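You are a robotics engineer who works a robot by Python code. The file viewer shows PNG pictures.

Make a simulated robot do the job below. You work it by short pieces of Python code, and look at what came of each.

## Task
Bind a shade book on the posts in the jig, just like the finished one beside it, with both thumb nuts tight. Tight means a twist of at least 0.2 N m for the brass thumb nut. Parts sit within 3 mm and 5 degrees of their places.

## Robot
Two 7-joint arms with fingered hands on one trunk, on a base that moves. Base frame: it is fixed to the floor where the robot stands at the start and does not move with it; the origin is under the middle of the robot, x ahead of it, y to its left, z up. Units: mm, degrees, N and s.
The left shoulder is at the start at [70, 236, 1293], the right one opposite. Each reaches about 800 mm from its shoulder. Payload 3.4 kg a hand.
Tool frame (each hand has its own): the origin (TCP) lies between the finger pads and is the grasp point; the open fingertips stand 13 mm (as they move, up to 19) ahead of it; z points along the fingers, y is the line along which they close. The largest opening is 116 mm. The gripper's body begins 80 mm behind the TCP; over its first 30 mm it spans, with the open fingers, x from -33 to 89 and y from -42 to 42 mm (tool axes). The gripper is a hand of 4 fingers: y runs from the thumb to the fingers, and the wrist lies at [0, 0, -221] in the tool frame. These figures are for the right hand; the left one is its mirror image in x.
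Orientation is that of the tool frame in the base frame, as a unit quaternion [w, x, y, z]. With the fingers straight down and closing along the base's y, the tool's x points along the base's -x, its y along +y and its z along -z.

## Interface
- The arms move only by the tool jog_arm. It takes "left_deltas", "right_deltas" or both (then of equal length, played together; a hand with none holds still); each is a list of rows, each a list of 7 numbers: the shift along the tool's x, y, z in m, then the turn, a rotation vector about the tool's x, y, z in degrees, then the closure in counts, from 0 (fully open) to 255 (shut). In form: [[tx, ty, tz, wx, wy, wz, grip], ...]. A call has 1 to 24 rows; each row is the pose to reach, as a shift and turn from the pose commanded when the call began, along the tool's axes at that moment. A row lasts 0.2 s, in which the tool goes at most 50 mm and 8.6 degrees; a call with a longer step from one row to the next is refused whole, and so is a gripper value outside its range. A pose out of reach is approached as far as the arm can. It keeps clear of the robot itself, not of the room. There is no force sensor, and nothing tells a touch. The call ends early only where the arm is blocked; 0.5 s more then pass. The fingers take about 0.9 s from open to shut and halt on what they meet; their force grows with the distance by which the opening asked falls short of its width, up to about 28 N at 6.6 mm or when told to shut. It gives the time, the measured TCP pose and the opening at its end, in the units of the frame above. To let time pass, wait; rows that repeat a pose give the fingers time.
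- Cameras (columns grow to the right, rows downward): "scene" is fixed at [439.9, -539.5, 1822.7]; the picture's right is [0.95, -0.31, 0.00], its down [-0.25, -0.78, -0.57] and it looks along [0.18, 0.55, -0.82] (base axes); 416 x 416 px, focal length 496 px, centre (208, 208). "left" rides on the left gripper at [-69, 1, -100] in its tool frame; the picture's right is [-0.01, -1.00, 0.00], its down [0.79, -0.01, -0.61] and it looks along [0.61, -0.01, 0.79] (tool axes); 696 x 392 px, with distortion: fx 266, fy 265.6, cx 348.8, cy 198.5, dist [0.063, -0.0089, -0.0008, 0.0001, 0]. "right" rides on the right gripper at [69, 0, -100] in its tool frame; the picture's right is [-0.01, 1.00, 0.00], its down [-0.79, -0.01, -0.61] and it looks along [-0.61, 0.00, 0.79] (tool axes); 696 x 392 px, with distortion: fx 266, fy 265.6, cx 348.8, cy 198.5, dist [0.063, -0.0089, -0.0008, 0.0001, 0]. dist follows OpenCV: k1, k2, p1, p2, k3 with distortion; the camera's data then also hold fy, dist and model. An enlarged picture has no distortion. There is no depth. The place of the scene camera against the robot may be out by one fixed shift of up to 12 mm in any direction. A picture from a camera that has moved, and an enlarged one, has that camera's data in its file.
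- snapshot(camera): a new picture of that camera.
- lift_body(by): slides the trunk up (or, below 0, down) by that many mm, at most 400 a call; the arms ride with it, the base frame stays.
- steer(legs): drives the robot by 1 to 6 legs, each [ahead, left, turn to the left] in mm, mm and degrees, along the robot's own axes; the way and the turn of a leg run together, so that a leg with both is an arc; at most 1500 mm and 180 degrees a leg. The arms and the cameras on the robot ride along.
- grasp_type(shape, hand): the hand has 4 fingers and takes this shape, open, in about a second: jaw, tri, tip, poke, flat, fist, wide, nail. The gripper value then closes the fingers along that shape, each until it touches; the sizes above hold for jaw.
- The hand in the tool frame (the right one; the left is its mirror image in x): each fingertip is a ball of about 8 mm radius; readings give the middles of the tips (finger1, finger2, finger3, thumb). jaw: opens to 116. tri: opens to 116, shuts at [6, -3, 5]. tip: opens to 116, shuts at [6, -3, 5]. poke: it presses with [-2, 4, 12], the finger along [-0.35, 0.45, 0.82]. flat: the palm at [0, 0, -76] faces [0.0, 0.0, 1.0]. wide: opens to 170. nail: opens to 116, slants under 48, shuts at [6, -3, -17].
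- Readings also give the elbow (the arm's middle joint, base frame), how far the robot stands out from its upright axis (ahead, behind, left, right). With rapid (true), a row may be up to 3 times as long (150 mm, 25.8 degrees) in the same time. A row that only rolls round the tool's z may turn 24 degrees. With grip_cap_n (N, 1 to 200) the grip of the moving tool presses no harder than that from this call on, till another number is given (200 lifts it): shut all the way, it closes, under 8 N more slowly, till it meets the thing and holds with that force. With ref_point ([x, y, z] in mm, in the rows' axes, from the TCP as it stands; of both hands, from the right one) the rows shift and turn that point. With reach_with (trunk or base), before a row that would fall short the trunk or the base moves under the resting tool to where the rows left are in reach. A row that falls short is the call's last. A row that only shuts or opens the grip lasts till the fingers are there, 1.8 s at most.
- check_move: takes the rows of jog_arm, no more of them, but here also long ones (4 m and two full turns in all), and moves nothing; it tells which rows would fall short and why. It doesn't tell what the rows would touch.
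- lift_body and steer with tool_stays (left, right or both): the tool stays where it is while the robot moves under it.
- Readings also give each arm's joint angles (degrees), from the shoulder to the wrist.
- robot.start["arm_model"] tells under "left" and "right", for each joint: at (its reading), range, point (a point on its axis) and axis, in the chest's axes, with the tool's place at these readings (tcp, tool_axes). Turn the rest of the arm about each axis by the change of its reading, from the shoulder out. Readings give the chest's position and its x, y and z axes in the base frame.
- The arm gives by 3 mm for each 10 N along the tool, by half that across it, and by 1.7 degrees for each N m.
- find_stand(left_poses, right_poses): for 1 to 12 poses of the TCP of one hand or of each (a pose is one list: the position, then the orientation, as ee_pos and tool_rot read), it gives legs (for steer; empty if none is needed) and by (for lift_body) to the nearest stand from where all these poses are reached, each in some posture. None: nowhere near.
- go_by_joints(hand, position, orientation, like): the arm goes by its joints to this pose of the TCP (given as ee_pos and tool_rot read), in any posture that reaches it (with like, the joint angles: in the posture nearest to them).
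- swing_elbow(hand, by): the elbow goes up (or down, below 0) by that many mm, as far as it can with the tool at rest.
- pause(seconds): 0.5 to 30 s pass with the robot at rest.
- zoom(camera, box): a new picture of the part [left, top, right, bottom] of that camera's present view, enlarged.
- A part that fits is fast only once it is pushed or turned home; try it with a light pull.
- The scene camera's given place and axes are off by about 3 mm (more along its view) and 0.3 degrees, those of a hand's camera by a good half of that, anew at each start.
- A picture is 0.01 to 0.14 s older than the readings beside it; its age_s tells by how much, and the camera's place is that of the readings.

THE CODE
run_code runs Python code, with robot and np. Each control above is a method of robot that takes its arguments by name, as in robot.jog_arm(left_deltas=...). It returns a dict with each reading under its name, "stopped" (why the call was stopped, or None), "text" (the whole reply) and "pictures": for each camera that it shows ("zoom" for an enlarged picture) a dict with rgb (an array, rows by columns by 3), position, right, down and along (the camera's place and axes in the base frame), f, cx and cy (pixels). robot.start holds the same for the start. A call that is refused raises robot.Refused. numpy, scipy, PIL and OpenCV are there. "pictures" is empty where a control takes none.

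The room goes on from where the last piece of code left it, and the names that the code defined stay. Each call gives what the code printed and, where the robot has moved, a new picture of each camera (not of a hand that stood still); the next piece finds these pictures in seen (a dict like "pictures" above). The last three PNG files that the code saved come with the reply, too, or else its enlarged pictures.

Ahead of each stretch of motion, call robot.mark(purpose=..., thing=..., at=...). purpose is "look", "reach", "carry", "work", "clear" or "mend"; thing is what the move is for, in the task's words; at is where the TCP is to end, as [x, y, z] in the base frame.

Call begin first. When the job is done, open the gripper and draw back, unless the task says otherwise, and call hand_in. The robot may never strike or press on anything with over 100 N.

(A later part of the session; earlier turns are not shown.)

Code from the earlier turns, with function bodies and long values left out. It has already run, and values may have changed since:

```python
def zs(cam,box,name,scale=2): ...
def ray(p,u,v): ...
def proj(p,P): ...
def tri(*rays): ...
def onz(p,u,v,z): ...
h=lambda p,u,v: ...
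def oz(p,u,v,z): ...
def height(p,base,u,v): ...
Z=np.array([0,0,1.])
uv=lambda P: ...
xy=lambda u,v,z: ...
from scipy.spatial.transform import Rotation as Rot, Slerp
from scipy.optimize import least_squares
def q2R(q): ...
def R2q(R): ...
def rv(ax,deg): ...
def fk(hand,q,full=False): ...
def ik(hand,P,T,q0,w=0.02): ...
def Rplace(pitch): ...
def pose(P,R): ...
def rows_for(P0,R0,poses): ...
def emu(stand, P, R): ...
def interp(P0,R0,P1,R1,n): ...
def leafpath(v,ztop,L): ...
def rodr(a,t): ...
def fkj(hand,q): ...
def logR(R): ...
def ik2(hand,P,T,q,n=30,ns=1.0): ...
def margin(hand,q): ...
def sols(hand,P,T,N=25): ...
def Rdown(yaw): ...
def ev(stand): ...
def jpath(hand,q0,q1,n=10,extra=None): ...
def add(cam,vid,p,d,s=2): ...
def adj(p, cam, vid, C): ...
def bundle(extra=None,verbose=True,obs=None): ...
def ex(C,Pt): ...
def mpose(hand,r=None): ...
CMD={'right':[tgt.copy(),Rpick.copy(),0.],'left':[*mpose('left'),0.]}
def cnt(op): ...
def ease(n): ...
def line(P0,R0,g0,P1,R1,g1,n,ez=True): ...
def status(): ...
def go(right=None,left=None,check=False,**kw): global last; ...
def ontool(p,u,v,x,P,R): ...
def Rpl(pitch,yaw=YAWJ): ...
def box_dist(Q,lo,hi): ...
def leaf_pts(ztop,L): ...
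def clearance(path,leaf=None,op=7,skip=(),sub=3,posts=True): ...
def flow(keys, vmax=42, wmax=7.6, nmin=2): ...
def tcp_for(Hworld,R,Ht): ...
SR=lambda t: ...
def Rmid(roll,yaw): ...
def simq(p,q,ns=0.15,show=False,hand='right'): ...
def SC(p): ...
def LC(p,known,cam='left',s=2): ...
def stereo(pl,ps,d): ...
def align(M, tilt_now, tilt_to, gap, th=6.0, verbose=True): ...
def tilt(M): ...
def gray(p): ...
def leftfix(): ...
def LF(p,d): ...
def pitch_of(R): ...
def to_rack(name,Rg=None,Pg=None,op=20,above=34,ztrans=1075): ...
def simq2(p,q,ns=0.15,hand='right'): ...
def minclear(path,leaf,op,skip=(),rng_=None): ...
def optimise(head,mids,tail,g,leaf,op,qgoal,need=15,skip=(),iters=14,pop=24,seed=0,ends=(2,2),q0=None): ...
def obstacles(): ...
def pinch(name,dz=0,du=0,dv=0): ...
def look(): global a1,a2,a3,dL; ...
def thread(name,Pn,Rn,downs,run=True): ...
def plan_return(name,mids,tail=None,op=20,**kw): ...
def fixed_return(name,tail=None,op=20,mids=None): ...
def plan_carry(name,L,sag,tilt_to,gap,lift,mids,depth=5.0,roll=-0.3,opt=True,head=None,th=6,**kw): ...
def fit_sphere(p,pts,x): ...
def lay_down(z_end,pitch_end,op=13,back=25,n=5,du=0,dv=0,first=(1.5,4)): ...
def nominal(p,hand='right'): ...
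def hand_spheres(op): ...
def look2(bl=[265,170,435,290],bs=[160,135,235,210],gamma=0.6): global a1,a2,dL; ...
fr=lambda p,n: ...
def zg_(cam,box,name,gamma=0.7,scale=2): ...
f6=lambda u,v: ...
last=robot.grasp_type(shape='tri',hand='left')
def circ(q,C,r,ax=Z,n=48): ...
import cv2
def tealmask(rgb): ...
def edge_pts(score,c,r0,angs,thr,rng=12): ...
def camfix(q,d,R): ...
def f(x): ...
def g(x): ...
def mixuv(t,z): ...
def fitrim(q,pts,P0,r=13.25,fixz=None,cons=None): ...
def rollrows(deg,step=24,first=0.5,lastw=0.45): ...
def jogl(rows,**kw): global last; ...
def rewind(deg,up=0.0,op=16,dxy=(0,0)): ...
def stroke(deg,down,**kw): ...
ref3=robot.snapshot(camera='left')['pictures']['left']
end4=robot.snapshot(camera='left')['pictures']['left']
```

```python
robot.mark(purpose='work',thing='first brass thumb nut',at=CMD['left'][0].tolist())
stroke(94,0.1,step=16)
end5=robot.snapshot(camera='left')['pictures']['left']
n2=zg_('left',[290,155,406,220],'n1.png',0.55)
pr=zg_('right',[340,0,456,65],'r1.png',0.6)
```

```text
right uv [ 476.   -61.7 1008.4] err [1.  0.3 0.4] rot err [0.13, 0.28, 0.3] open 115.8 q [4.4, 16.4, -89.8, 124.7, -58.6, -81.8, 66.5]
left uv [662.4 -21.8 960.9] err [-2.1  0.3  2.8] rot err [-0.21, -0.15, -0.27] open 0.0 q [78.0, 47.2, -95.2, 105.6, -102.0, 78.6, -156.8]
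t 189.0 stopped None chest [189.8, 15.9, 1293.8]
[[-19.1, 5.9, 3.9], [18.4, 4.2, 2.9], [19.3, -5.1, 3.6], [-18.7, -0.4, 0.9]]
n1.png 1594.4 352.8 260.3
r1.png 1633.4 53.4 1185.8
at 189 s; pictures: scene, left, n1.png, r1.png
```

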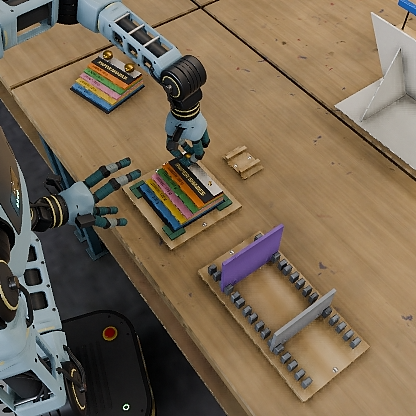

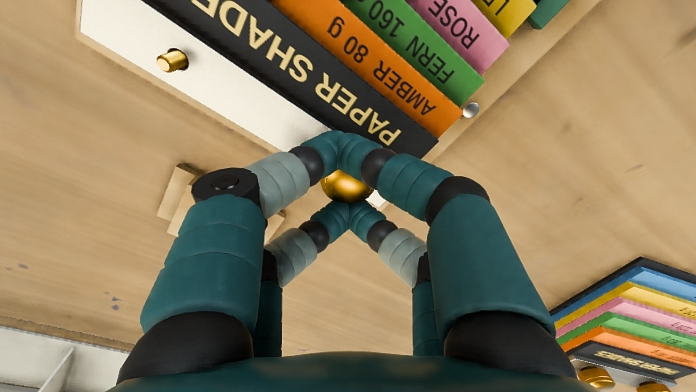

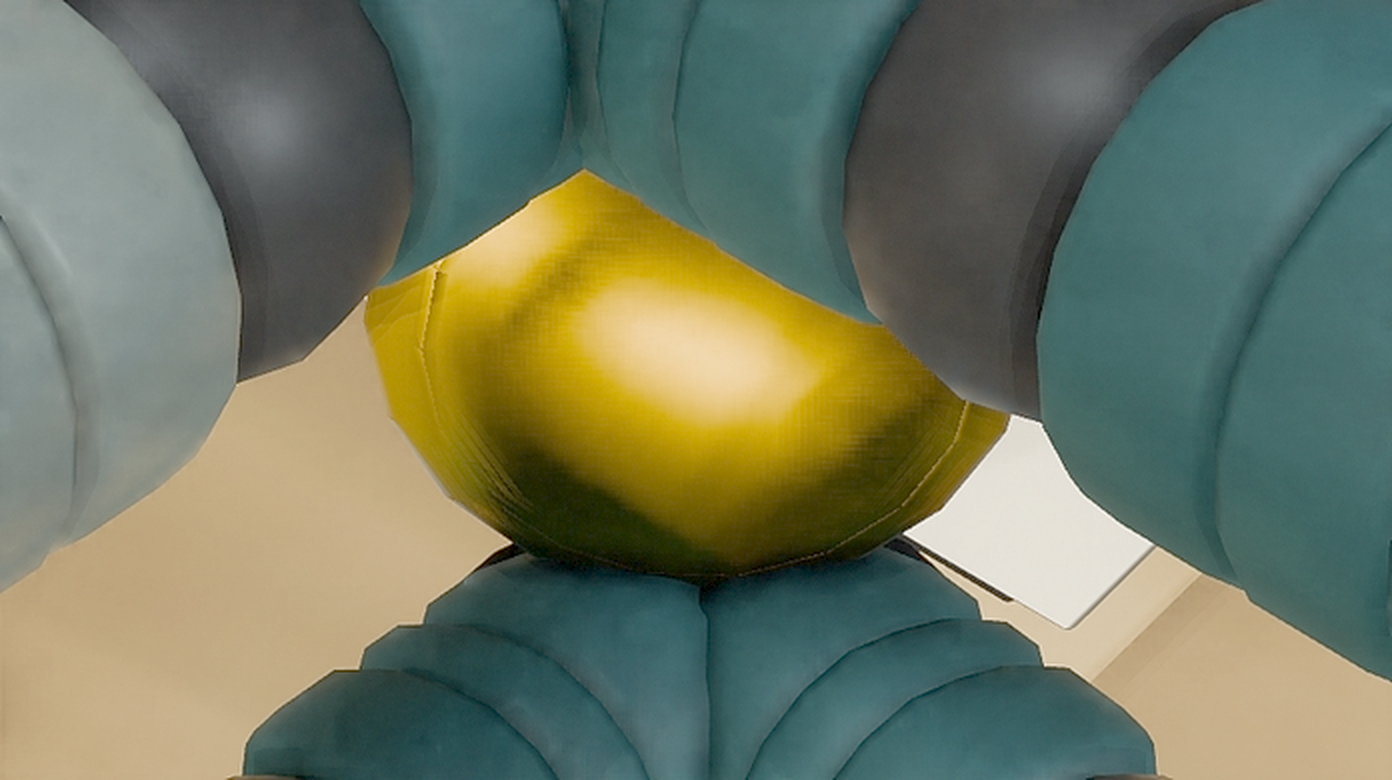

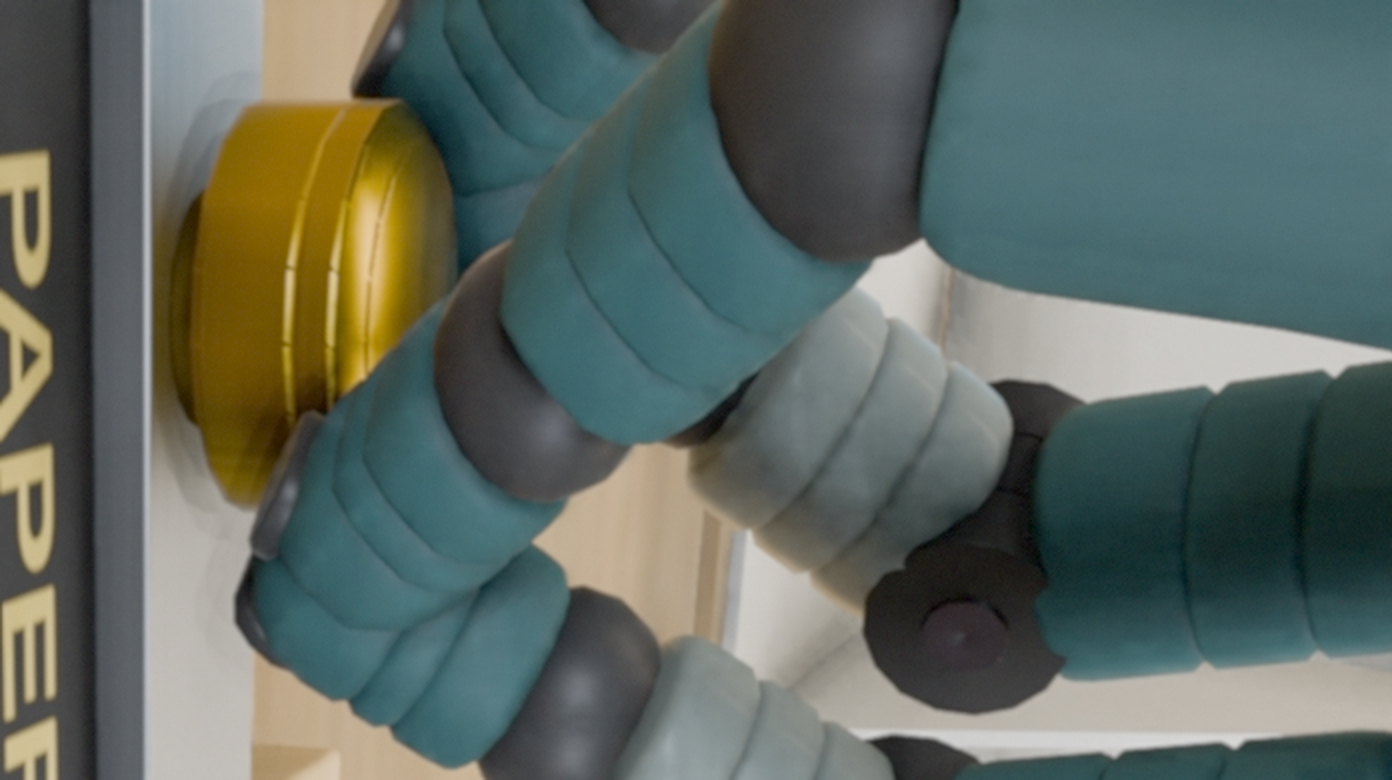

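```python
def uray(p,pts):
    K=np.array([[p['f'],0,p['cx']],[0,p.get('fy',p['f']),p['cy']],[0,0,1]])
    n=cv2.undistortPoints(np.array(pts,np.float64).reshape(-1,1,2),K,np.array(p['dist'])).reshape(-1,2)
    return np.c_[n,np.ones(len(n))]
def relpose(a,b,regions):
    ga,gb=[cv2.cvtColor(x['rgb'],cv2.COLOR_RGB2GRAY).astype(np.float32) for x in (a,b)]
    def nz(g):
        g=np.log(g+10);g=cv2.GaussianBlur(g,(0,0),0.8)-cv2.GaussianBlur(g,(0,0),6);return np.clip(128+g*150,0,255).astype(np.uint8)
    ga,gb=nz(ga),nz(gb);Rm=np.column_stack([a['right'],a['down'],a['along']]);X=[];Y=[]
    for poly,z in regions:
        m=np.zeros(ga.shape,np.uint8);cv2.fillPoly(m,[np.array(poly,np.int32)],255)
        c=cv2.goodFeaturesToTrack(ga,40,0.15,5,mask=m)
        if c is None: continue
        d,st,er=cv2.calcOpticalFlowPyrLK(ga,gb,c,None,winSize=(13,13),maxLevel=2)
        ok=st.ravel()==1;r=uray(a,c[ok])@Rm.T;t=(z-a['position'][2])/r[:,2]
        X+=list(r*t[:,None]);Y+=list(uray(b,d[ok])[:,:2])
    X=np.array(X);Y=np.array(Y)
    def f(x):
        M=Rot.from_rotvec(np.radians(x[3:])).as_matrix()@Rm;c=(X-x[:3])@M
        return ((c[:,:2]/c[:,2:]-Y)*266).ravel()
    s=least_squares(f,np.zeros(6),loss='soft_l1',f_scale=0.2)
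    cov=np.linalg.inv(s.jac.T@s.jac)*np.median(abs(s.fun))**2*2.2
    print(len(X),'pts  shift',np.round(s.x[:3],2).tolist(),'rot',np.round(s.x[3:],3).tolist(),'+-',round(float(np.sqrt(cov[5,5])),3),'med res',round(float(np.median(abs(s.fun))),2))
    return s.x
REG=[([(190,0),(250,0),(410,130),(385,145),(330,110)],936.6),([(0,240),(60,240),(130,300),(120,315),(0,295)],882.5),([(540,20),(695,20),(695,230),(560,250),(500,130)],882.5),([(600,270),(690,265),(690,370),(585,360)],915),([(0,320),(110,345),(110,390),(0,390)],900),([(150,165),(190,160),(190,230),(150,220)],898)]
relpose(ref3,end4,REG);relpose(end4,end5,REG);relpose(ref3,end5,REG)
```

```text
73 pts  shift [0.07, 0.31, -0.17] rot [0.016, 0.328, 0.139] +- 0.003 med res 0.07
66 pts  shift [-0.7, -0.12, 2.26] rot [-0.029, -0.214, -0.32] +- 0.006 med res 0.08
73 pts  shift [-0.63, 0.16, 2.11] rot [-0.011, 0.111, -0.155] +- 0.004 med res 0.08
at 189 s; pictures: none, as the robot has not moved
```

```python
robot.mark(purpose='work',thing='first brass thumb nut',at=(CMD['left'][0]-1.3*Z).tolist())
rewind(56,up=-1.3)
a0=robot.snapshot(camera='left')['pictures']['left']
n2=zg_('left',[290,155,406,220],'n0.png',0.55)
pr=zg_('right',[340,0,456,65],'r0.png',0.6)
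```

```text
right uv [ 476.3  -61.8 1008.4] err [1.3 0.2 0.4] rot err [0.13, 0.28, 0.3] open 115.8 q [4.3, 16.5, -89.8, 124.6, -58.7, -81.7, 66.6]
left uv [663.2 -22.1 956.1] err [-1.2 -0.  -0.7] rot err [-0.23, 0.12, 0.14] open 0.0 q [75.5, 47.1, -92.9, 105.1, -103.2, 79.5, -100.9]
t 191.7 stopped None chest [190.7, 15.9, 1293.4]
[[-19.4, 6.1, 2.9], [19.3, 4.7, 2.9], [19.3, -5.1, 3.6], [-18.8, -3.9, 2.2]]
n0.png 1594.4 352.8 260.3
r0.png 1633.4 53.4 1185.8
at 192 s; pictures: scene, left, n0.png, r0.png
```

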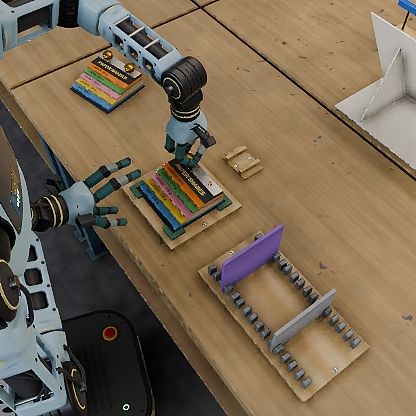

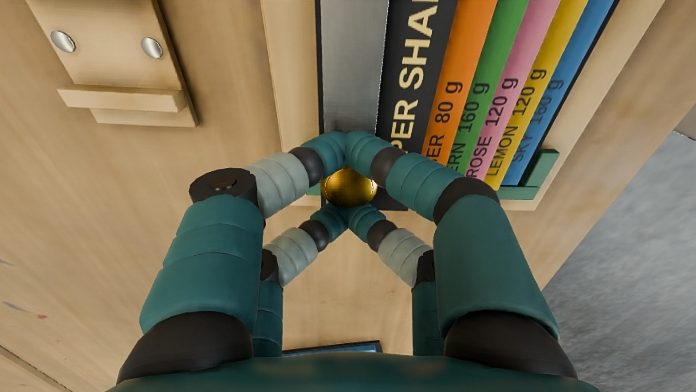

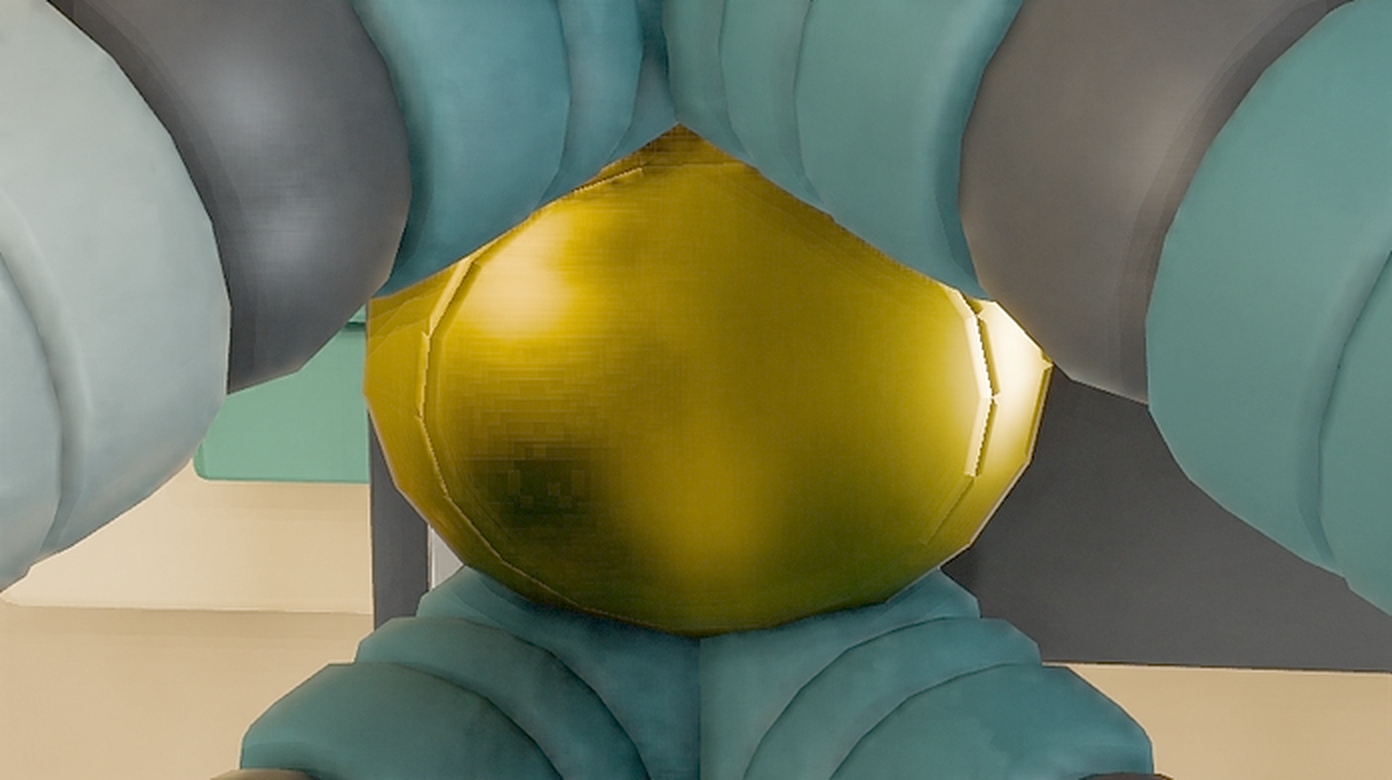

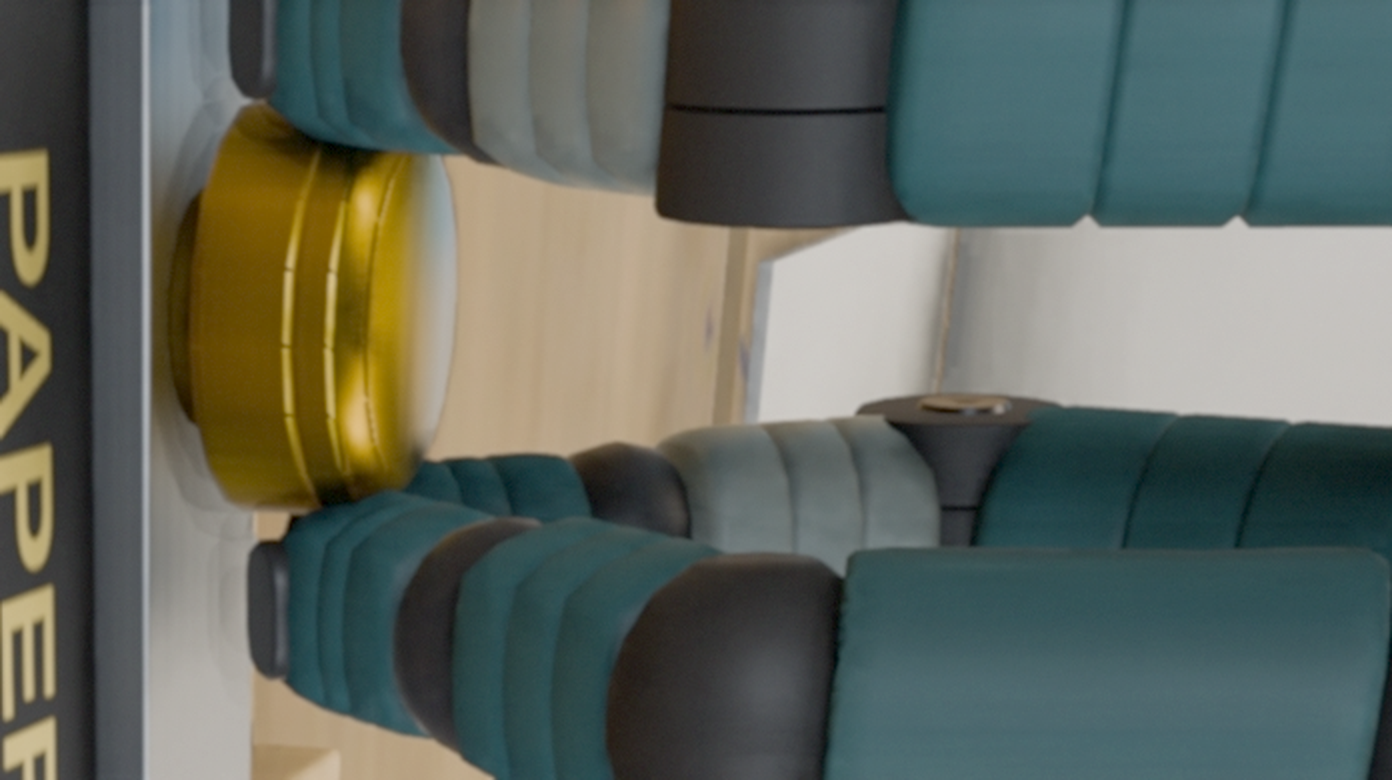

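```python
def relpose2(a,b,regions,guess_deg):
    # pre-warp b by the commanded roll about the tool axis so that tracking holds
    Rm=np.column_stack([a['right'],a['down'],a['along']])
    K=np.array([[a['f'],0,a['cx']],[0,a.get('fy',a['f']),a['cy']],[0,0,1]]);D=np.array(a['dist'])
    def nz(x):
        g=np.log(cv2.cvtColor(x['rgb'],cv2.COLOR_RGB2GRAY).astype(np.float32)+10);g=cv2.GaussianBlur(g,(0,0),0.8)-cv2.GaussianBlur(g,(0,0),6);return np.clip(128+g*150,0,255).astype(np.uint8)
    ga,gb=nz(a),nz(b);Rb=np.column_stack([b['right'],b['down'],b['along']])
    yy,xx=np.mgrid[:392,:696];allr=uray(a,np.c_[xx.ravel(),yy.ravel()])@Rm.T
    X=[];Y=[]
    for poly,z in regions:
        t=(z-a['position'][2])/np.minimum(allr[:,2],-1e-3);W=allr*t[:,None]+a['position'];c=(W-b['position'])@Rb
        px=cv2.projectPoints(c.reshape(-1,1,3),np.zeros(3),np.zeros(3),K,D)[0].reshape(392,696,2).astype(np.float32)
        gw=cv2.remap(gb,px[...,0],px[...,1],cv2.INTER_CUBIC,borderValue=128)
        m=np.zeros(ga.shape,np.uint8);cv2.fillPoly(m,[np.array(poly,np.int32)],255)
        m[(px[...,0]<8)|(px[...,0]>688)|(px[...,1]<8)|(px[...,1]>384)]=0
        c0=cv2.goodFeaturesToTrack(ga,40,0.15,5,mask=m)
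        if c0 is None: continue
        d,st,er=cv2.calcOpticalFlowPyrLK(ga,gw,c0,None,winSize=(13,13),maxLevel=2);ok=st.ravel()==1
        d=d[ok].reshape(-1,2);from scipy.ndimage import map_coordinates as mc
        pb=np.c_[mc(px[...,0],[d[:,1],d[:,0]],order=1),mc(px[...,1],[d[:,1],d[:,0]],order=1)]
        r=uray(a,c0[ok])@Rm.T;X+=list(r*((z-a['position'][2])/r[:,2])[:,None]);Y+=list(uray(b,pb)[:,:2])
    X=np.array(X);Y=np.array(Y)
    def f(x):
        M=Rot.from_rotvec(np.radians(x[3:])).as_matrix()@Rm;c=(X-x[:3])@M
        return ((c[:,:2]/c[:,2:]-Y)*266).ravel()
    s=least_squares(f,np.r_[b['position']-a['position'],0,0,-guess_deg],loss='cauchy',f_scale=0.25)
    print(len(X),'pts  shift',np.round(s.x[:3],2).tolist(),'rot',np.round(s.x[3:],3).tolist(),'med res',round(float(np.median(abs(s.fun))),2))
    return s.x
REG2=[([(395,5),(440,5),(420,140),(392,135)],936.6),([(40,10),(170,10),(200,125),(60,115)],896),([(0,260),(120,260),(110,380),(0,380)],882.5),([(450,60),(480,60),(445,160),(425,155)],930.5),([(485,70),(505,70),(470,170),(450,165)],924.5),([(505,70),(525,70),(490,175),(470,172)],918.4)]
robot.mark(purpose='work',thing='first brass thumb nut',at=(CMD['left'][0]-2*Z).tolist())
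jogl([[0,0,0.0015,0,0,3,255],[0,0,0.0025,0,0,7,255],[0,0,0.0025,0,0,10,255]])
a1=robot.snapshot(camera='left')['pictures']['left']
relpose2(a0,a1,REG2,10)
n2=zg_('left',[290,155,406,220],'n1.png',0.55)
pr=zg_('right',[340,0,456,65],'r1.png',0.6)
```

```text
right uv [ 476.   -61.9 1008.4] err [1.  0.1 0.4] rot err [0.13, 0.28, 0.3] open 115.8 q [4.4, 16.5, -89.8, 124.6, -58.7, -81.7, 66.6]
left uv [662.7 -23.1 955.8] err [-1.8 -1.   1.5] rot err [-0.22, 0.14, 0.42] open 0.0 q [75.7, 47.0, -93.4, 104.9, -103.1, 79.1, -110.8]
t 192.8 stopped None chest [191.7, 16.3, 1294.5]
[[-18.7, 5.5, 3.7], [19.0, 4.2, 2.7], [19.3, -5.1, 3.6], [-19.3, -2.8, 2.4]]
128 pts  shift [-11.59, -2.74, -0.19] rot [-0.203, -0.143, -9.712] med res 0.12
n1.png 1594.4 352.8 260.3
r1.png 1633.4 53.4 1185.8
at 193 s; pictures: scene, left, n1.png, r1.png
```

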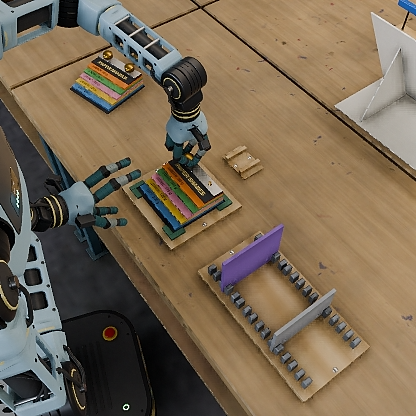

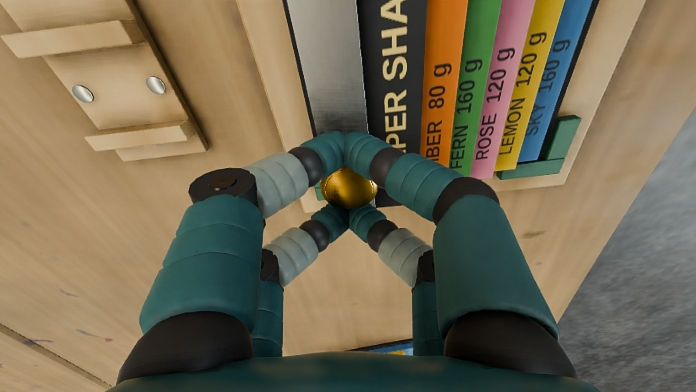

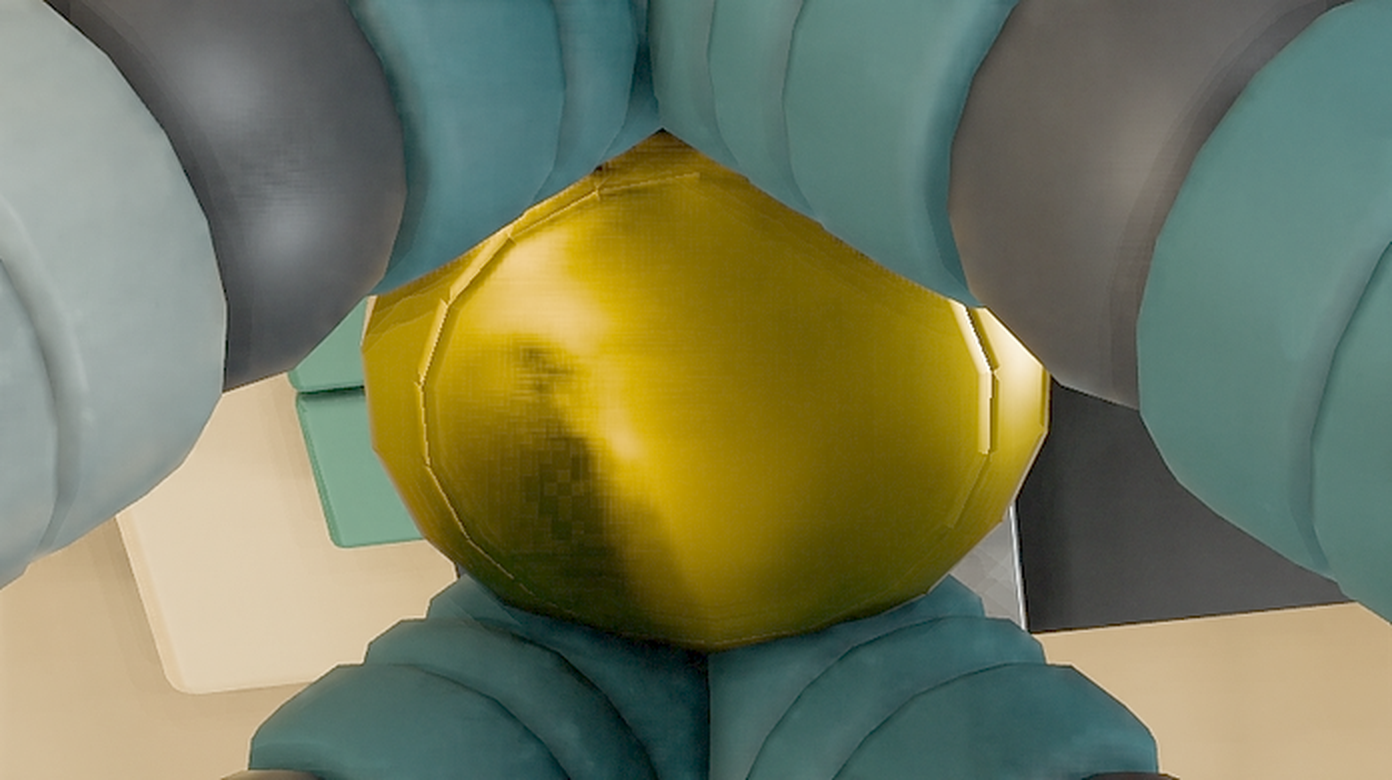

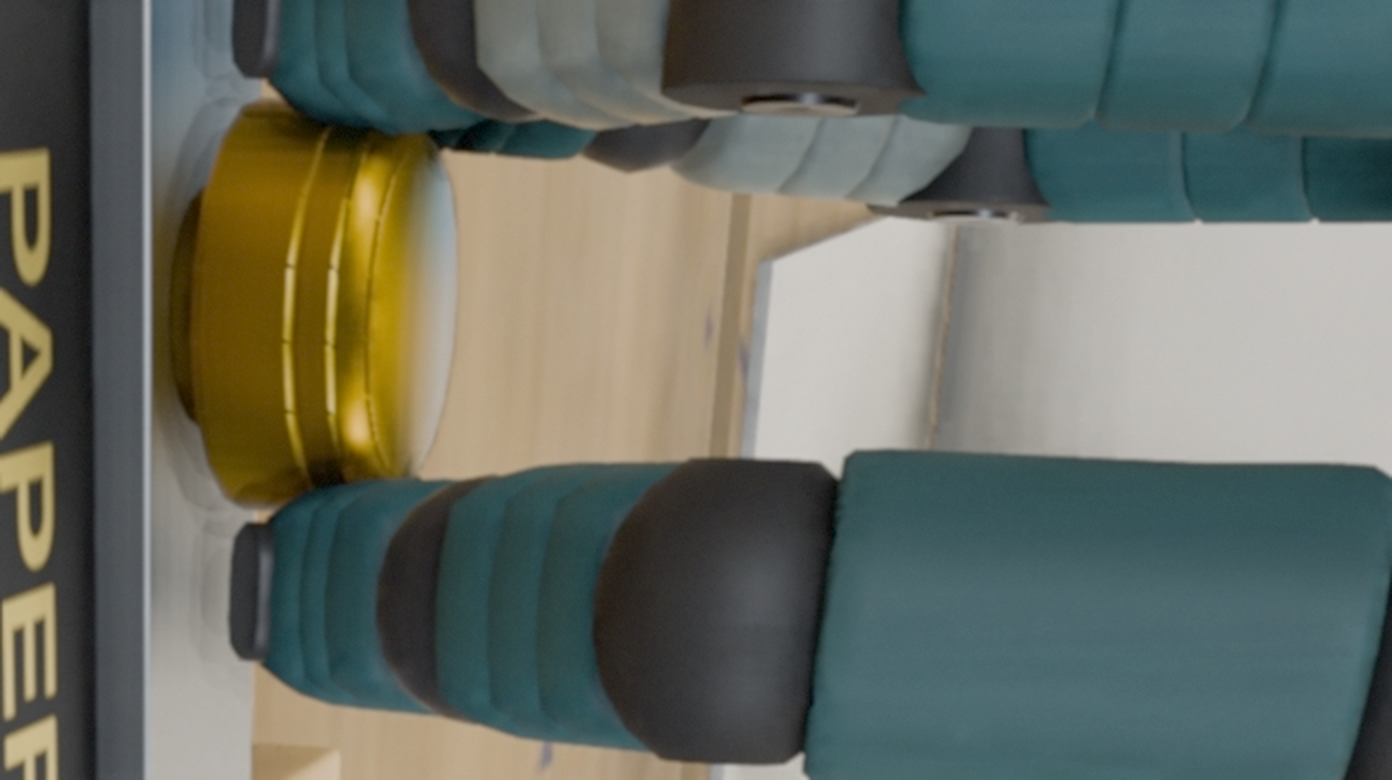

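```python
robot.mark(purpose='work',thing='first brass thumb nut',at=CMD['left'][0].tolist())
jogl([[0,0,-0.0015,0,0,0,cnt(38)]])
a2=robot.snapshot(camera='left')['pictures']['left']
relpose2(a1,a2,REG2,0)
n2=zg_('left',[290,155,406,220],'n1.png',0.55)
pr=zg_('right',[340,0,456,65],'r1.png',0.6)
```

```text
right uv [ 475.9  -61.8 1008.5] err [0.9 0.2 0.5] rot err [0.13, 0.28, 0.3] open 115.8 q [4.3, 16.5, -89.8, 124.6, -58.7, -81.7, 66.6]
left uv [662.4 -19.9 956.3] err [-2.1  2.2  0.5] rot err [-0.22, 0.14, 0.09] open 35.6 q [75.6, 47.2, -93.4, 105.2, -103.1, 79.1, -110.8]
t 193.6 stopped None chest [191.9, 16.4, 1294.4]
[[-19.5, 24.9, 4.4], [19.2, 24.8, 4.6], [19.3, -23.6, 4.9], [-17.9, -25.6, 3.7]]
121 pts  shift [-1.41, 0.31, -0.57] rot [0.001, 0.073, -0.19] med res 0.04
n1.png 1594.4 352.8 260.3
r1.png 1633.4 53.4 1185.8
at 194 s; pictures: scene, left, n1.png, r1.png
```

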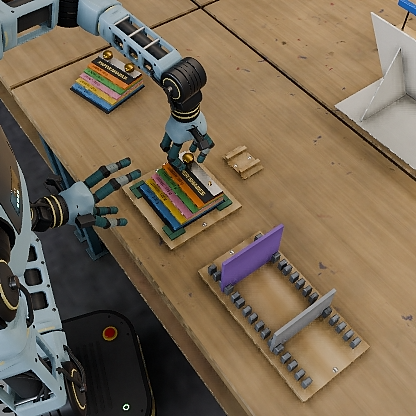

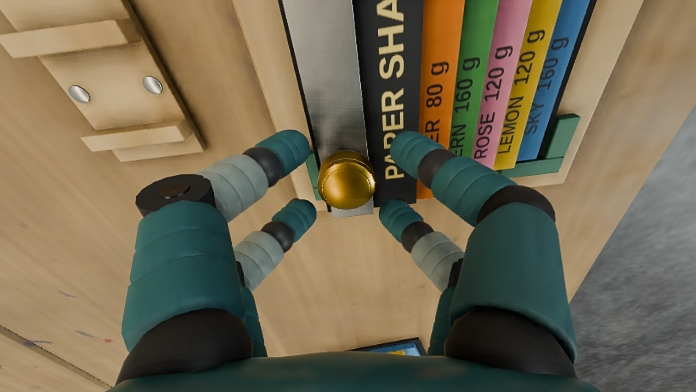

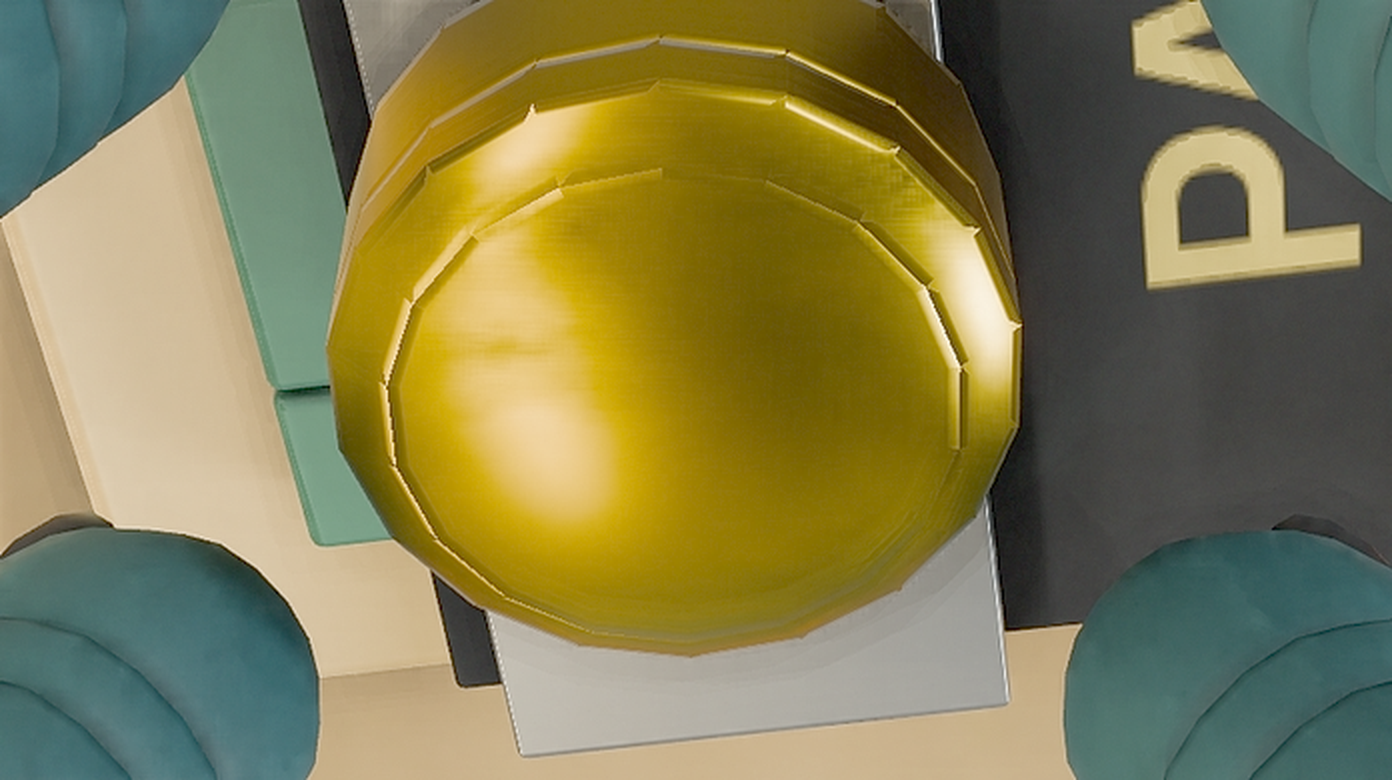

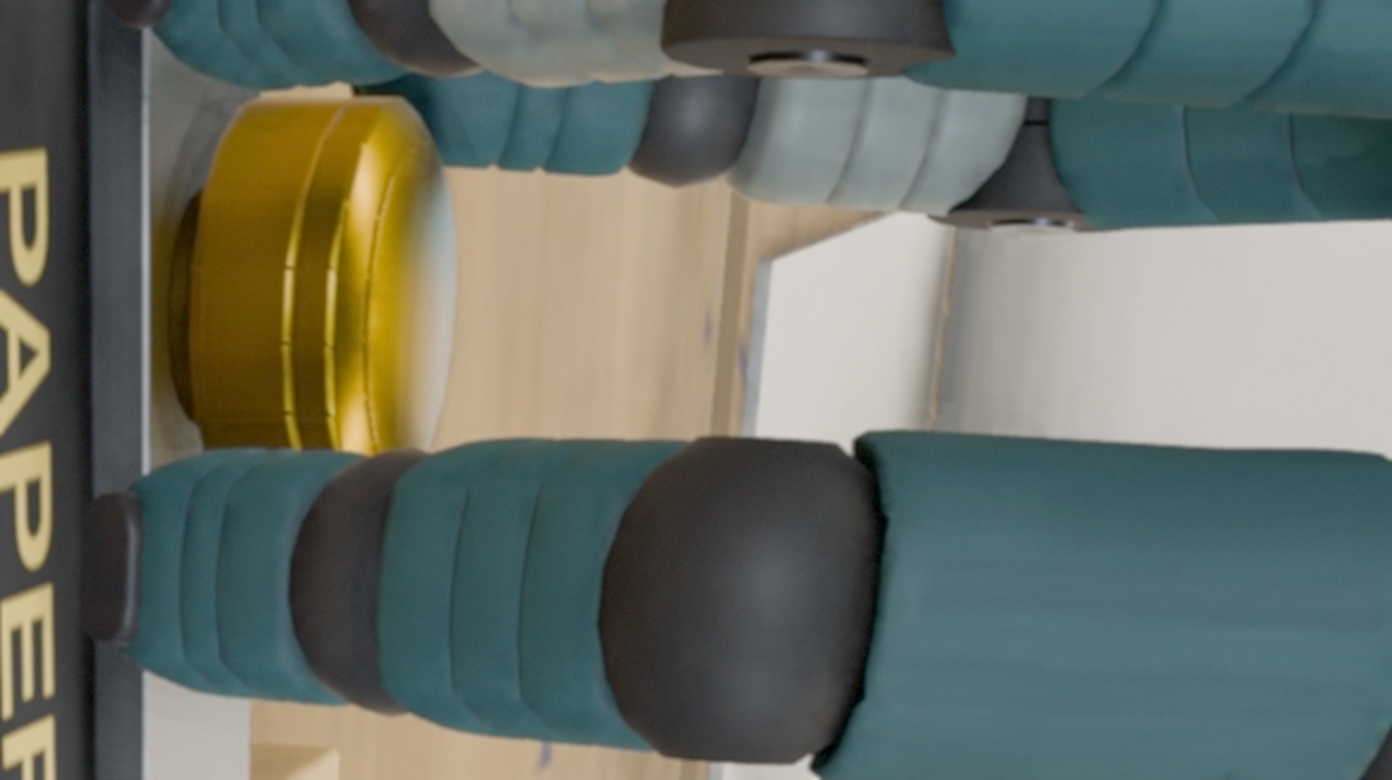

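```python
Pc,Rc,gc=CMD['left']
CA=Pc+Rc@np.array([-0.2,0.8,0])
def about(C,R0,deg,off):
    R=rv(Z,deg)@R0;return C+R@np.array([off,0,0]),R
ts=ease(7)
path=[]
for t in ts:
    P_,R_=about(CA,Rc,40*t,19.1*t);path.append((P_-(1-t)*(CA-Pc),R_,cnt(38+4*min(1,2*t))))
robot.mark(purpose='work',thing='first brass thumb nut',at=path[-1][0].tolist())
print(np.diff(np.r_[0,ts])*40)
go(left=path,rapid=bool(np.diff(np.r_[0,ts]).max()*40>8.5))
print(last['left_fingertips'])
n2=zg_('left',[268,100,448,201],'n1.png',0.7)
pr=zg_('right',[340,0,456,65],'r1.png',0.6)
```

```text
[4.  5.7 6.8 7.1 6.8 5.7 4. ]
right uv [ 476.1  -61.8 1008.4] err [1.1 0.2 0.4] rot err [0.13, 0.28, 0.3] open 115.8 q [4.4, 16.5, -89.8, 124.6, -58.7, -81.7, 66.6]
left uv [654.5  -5.2 957.2] err [-0.9  0.8  1.4] rot err [-0.16, -0.02, -0.11] open 41.2 q [72.9, 50.9, -90.8, 109.1, -105.0, 80.1, -71.1]
t 195.6 stopped None chest [191.9, 16.4, 1294.5]
[[-19.0, 29.0, 4.9], [18.9, 28.9, 4.7], [19.2, -29.4, 5.3], [-18.5, -28.8, 5.8]]
n1.png 1033.1 312.9 379.6
r1.png 1633.4 53.4 1185.8
at 196 s; pictures: scene, left, n1.png, r1.png
```

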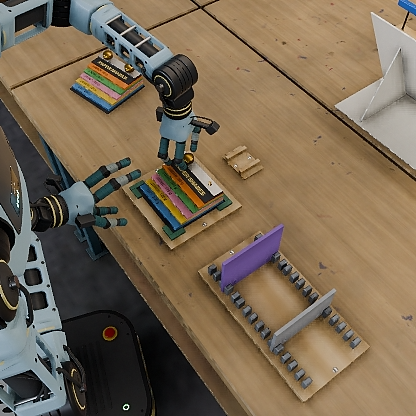

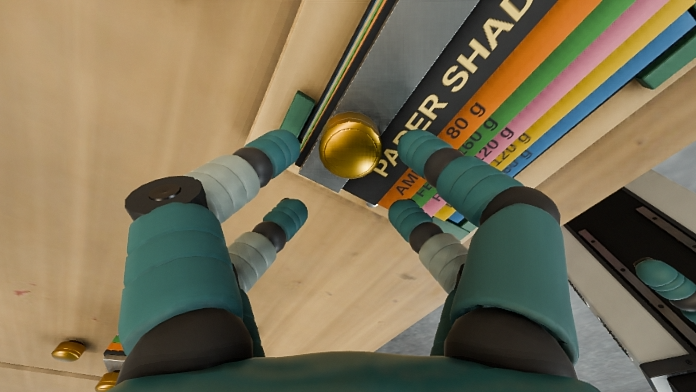

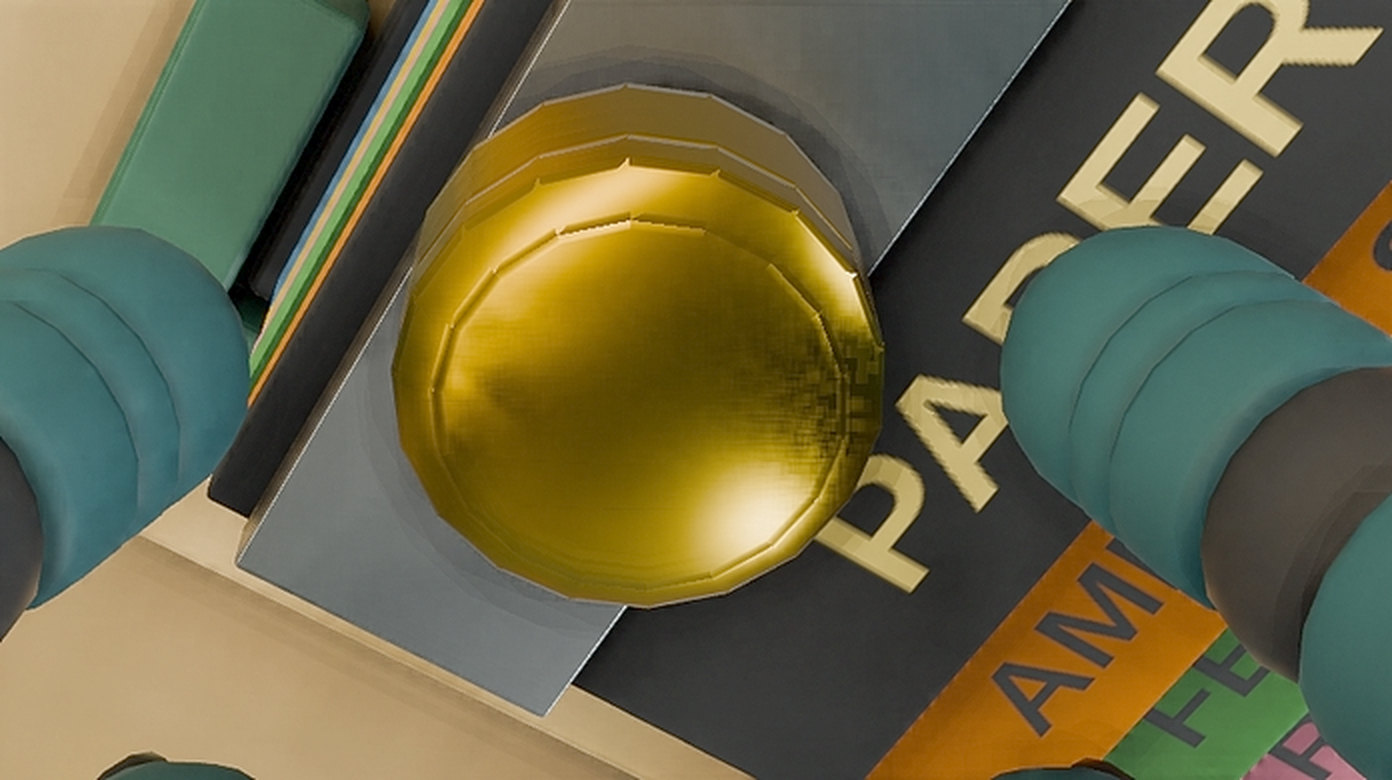

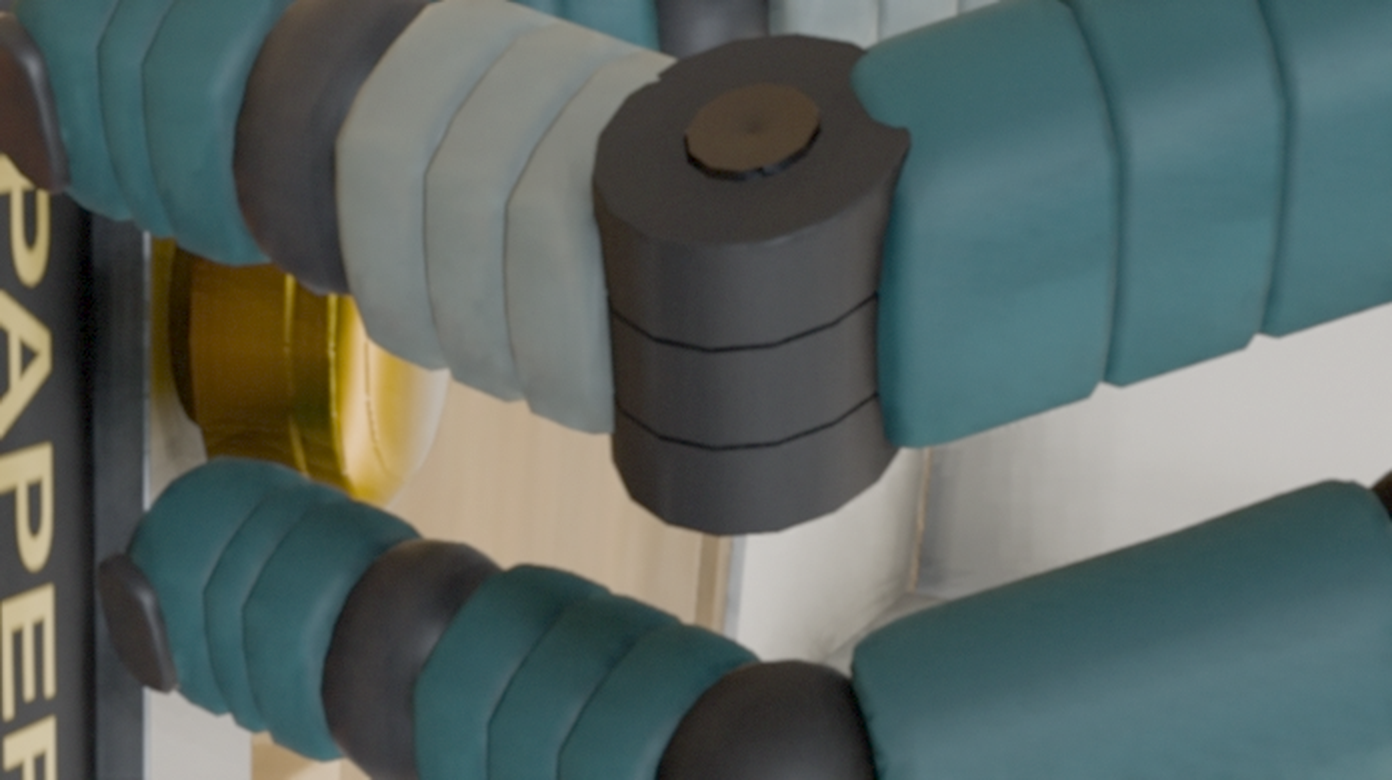

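```python
robot.mark(purpose='work',thing='first brass thumb nut',at=CMD['left'][0].tolist())
b0=robot.snapshot(camera='left')['pictures']['left']
jogl([[0,-0.0006,0.0006,0,0,0,cnt(30)],[0,-0.0006,0.0006,0,0,0,255]])
b1=robot.snapshot(camera='left')['pictures']['left']
REG3=[([(420,70),(520,0),(555,0),(430,115)],936.6),([(0,240),(110,240),(100,380),(0,380)],882.5),([(640,40),(695,20),(695,100),(640,100)],900),([(545,70),(600,20),(660,40),(570,130),(500,150)],918),([(255,90),(300,20),(340,20),(300,120)],895)]
relpose2(b0,b1,REG3,0)
n2=zg_('left',[268,100,448,201],'n1.png',0.7)
```

```text
right uv [ 476.   -61.9 1008.4] err [1.  0.1 0.4] rot err [0.13, 0.28, 0.3] open 115.8 q [4.4, 16.5, -89.8, 124.6, -58.7, -81.7, 66.6]
left uv [652.6  -6.6 956.7] err [-2.3 -0.3  1.5] rot err [-0.16, -0.02, -0.11] open 18.2 q [72.8, 50.8, -90.8, 109.1, -105.1, 80.1, -70.9]
t 197.1 stopped None chest [191.9, 16.2, 1294.5]
[[-19.3, 22.4, 5.0], [18.9, 11.9, 4.1], [18.7, -10.6, 4.9], [-17.8, -19.9, 5.4]]
44 pts  shift [-0.67, -0.93, -0.67] rot [-0.011, -0.008, 0.026] med res 0.04
n1.png 1033.1 312.9 379.6
at 197 s; pictures: scene, left, n1.png
```

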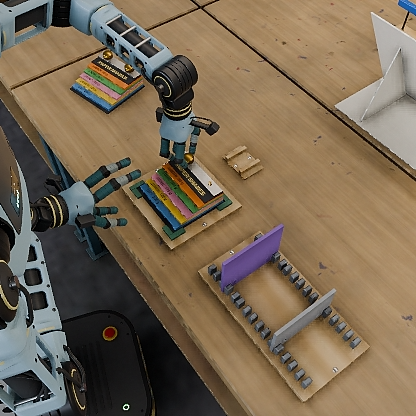

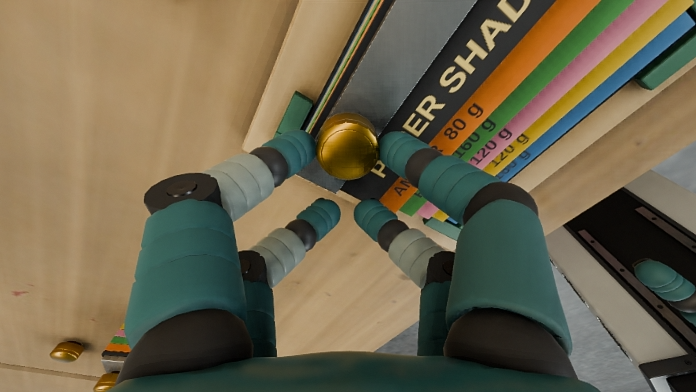

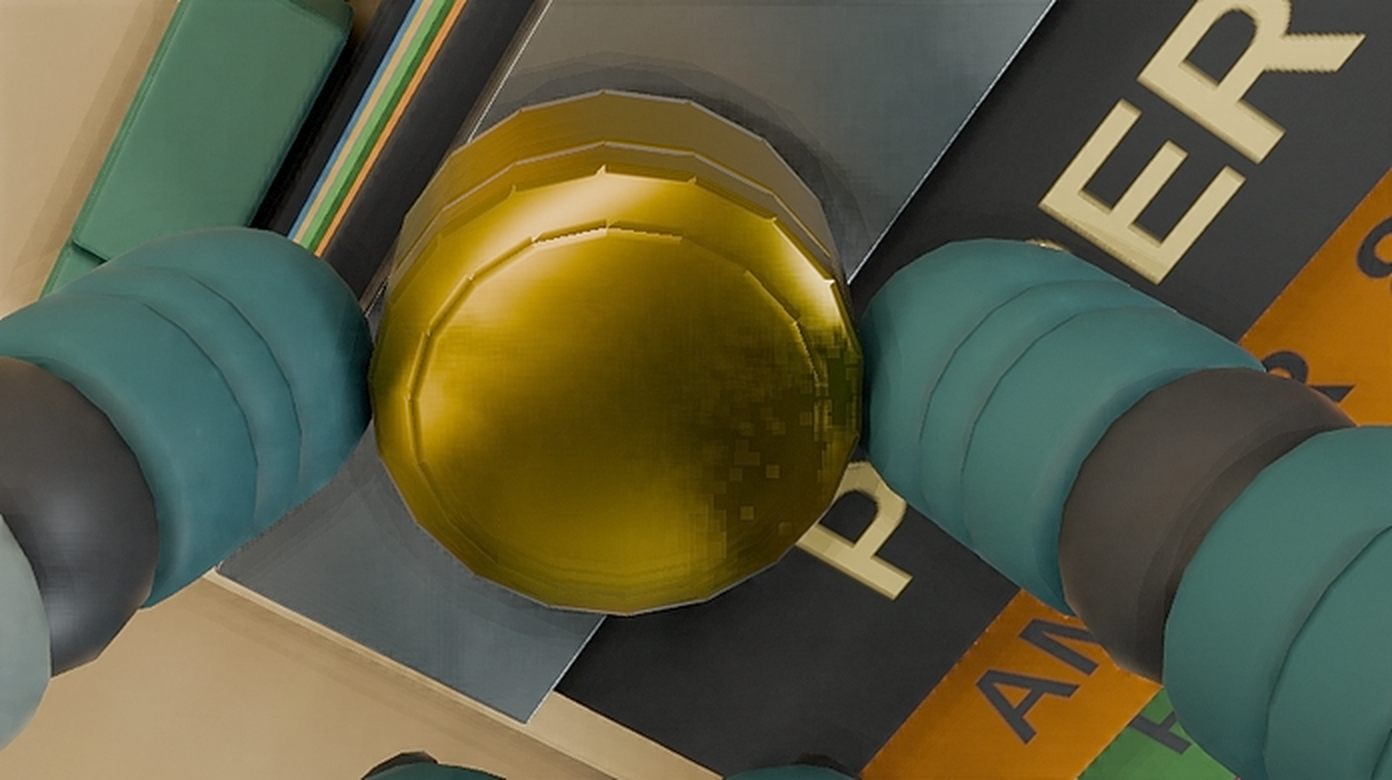

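```python
def twist(deg,step=6.0,ref=(-18.8,0.6,0),down=0):
    Pc,Rc,gc=CMD['left'];r=np.array(ref,float);C=Pc+Rc@r
    path=[]
    for a in rollrows(deg,step=step,first=0.6,lastw=0.6):
        R_=rv(Z,-a)@Rc;path.append((C-R_@r-Z*down*a/deg,R_,255))
    go(left=path);print(last['left_fingertips'])
robot.mark(purpose='work',thing='first brass thumb nut',at=CMD['left'][0].tolist())
twist(16)
b2=robot.snapshot(camera='left')['pictures']['left']
relpose2(b1,b2,REG3,16)
n3=zg_('left',[268,100,448,201],'n1.png',0.7)
pr=zg_('right',[340,0,456,65],'r1.png',0.6)
```

```text
right uv [ 476.1  -61.5 1008.4] err [1.1 0.5 0.4] rot err [0.13, 0.28, 0.3] open 115.8 q [4.4, 16.4, -89.8, 124.6, -58.7, -81.7, 66.6]
left uv [657.4  -3.  953.6] err [-2.3  1.2 -1.6] rot err [0.0, 0.0, 0.14] open 13.8 q [73.4, 50.7, -91.5, 108.1, -104.8, 79.8, -87.4]
t 198.5 stopped None chest [191.8, 16.7, 1294.4]
[[-18.9, 18.6, 4.4], [19.4, 5.0, 5.1], [19.1, -3.6, 4.3], [-19.0, -17.2, 3.8]]
27 pts  shift [-12.14, -9.06, -1.05] rot [-0.076, -0.543, -15.68] med res 0.12
n1.png 1033.1 312.9 379.6
r1.png 1633.4 53.4 1185.8
at 199 s; pictures: scene, left, n1.png, r1.png
```

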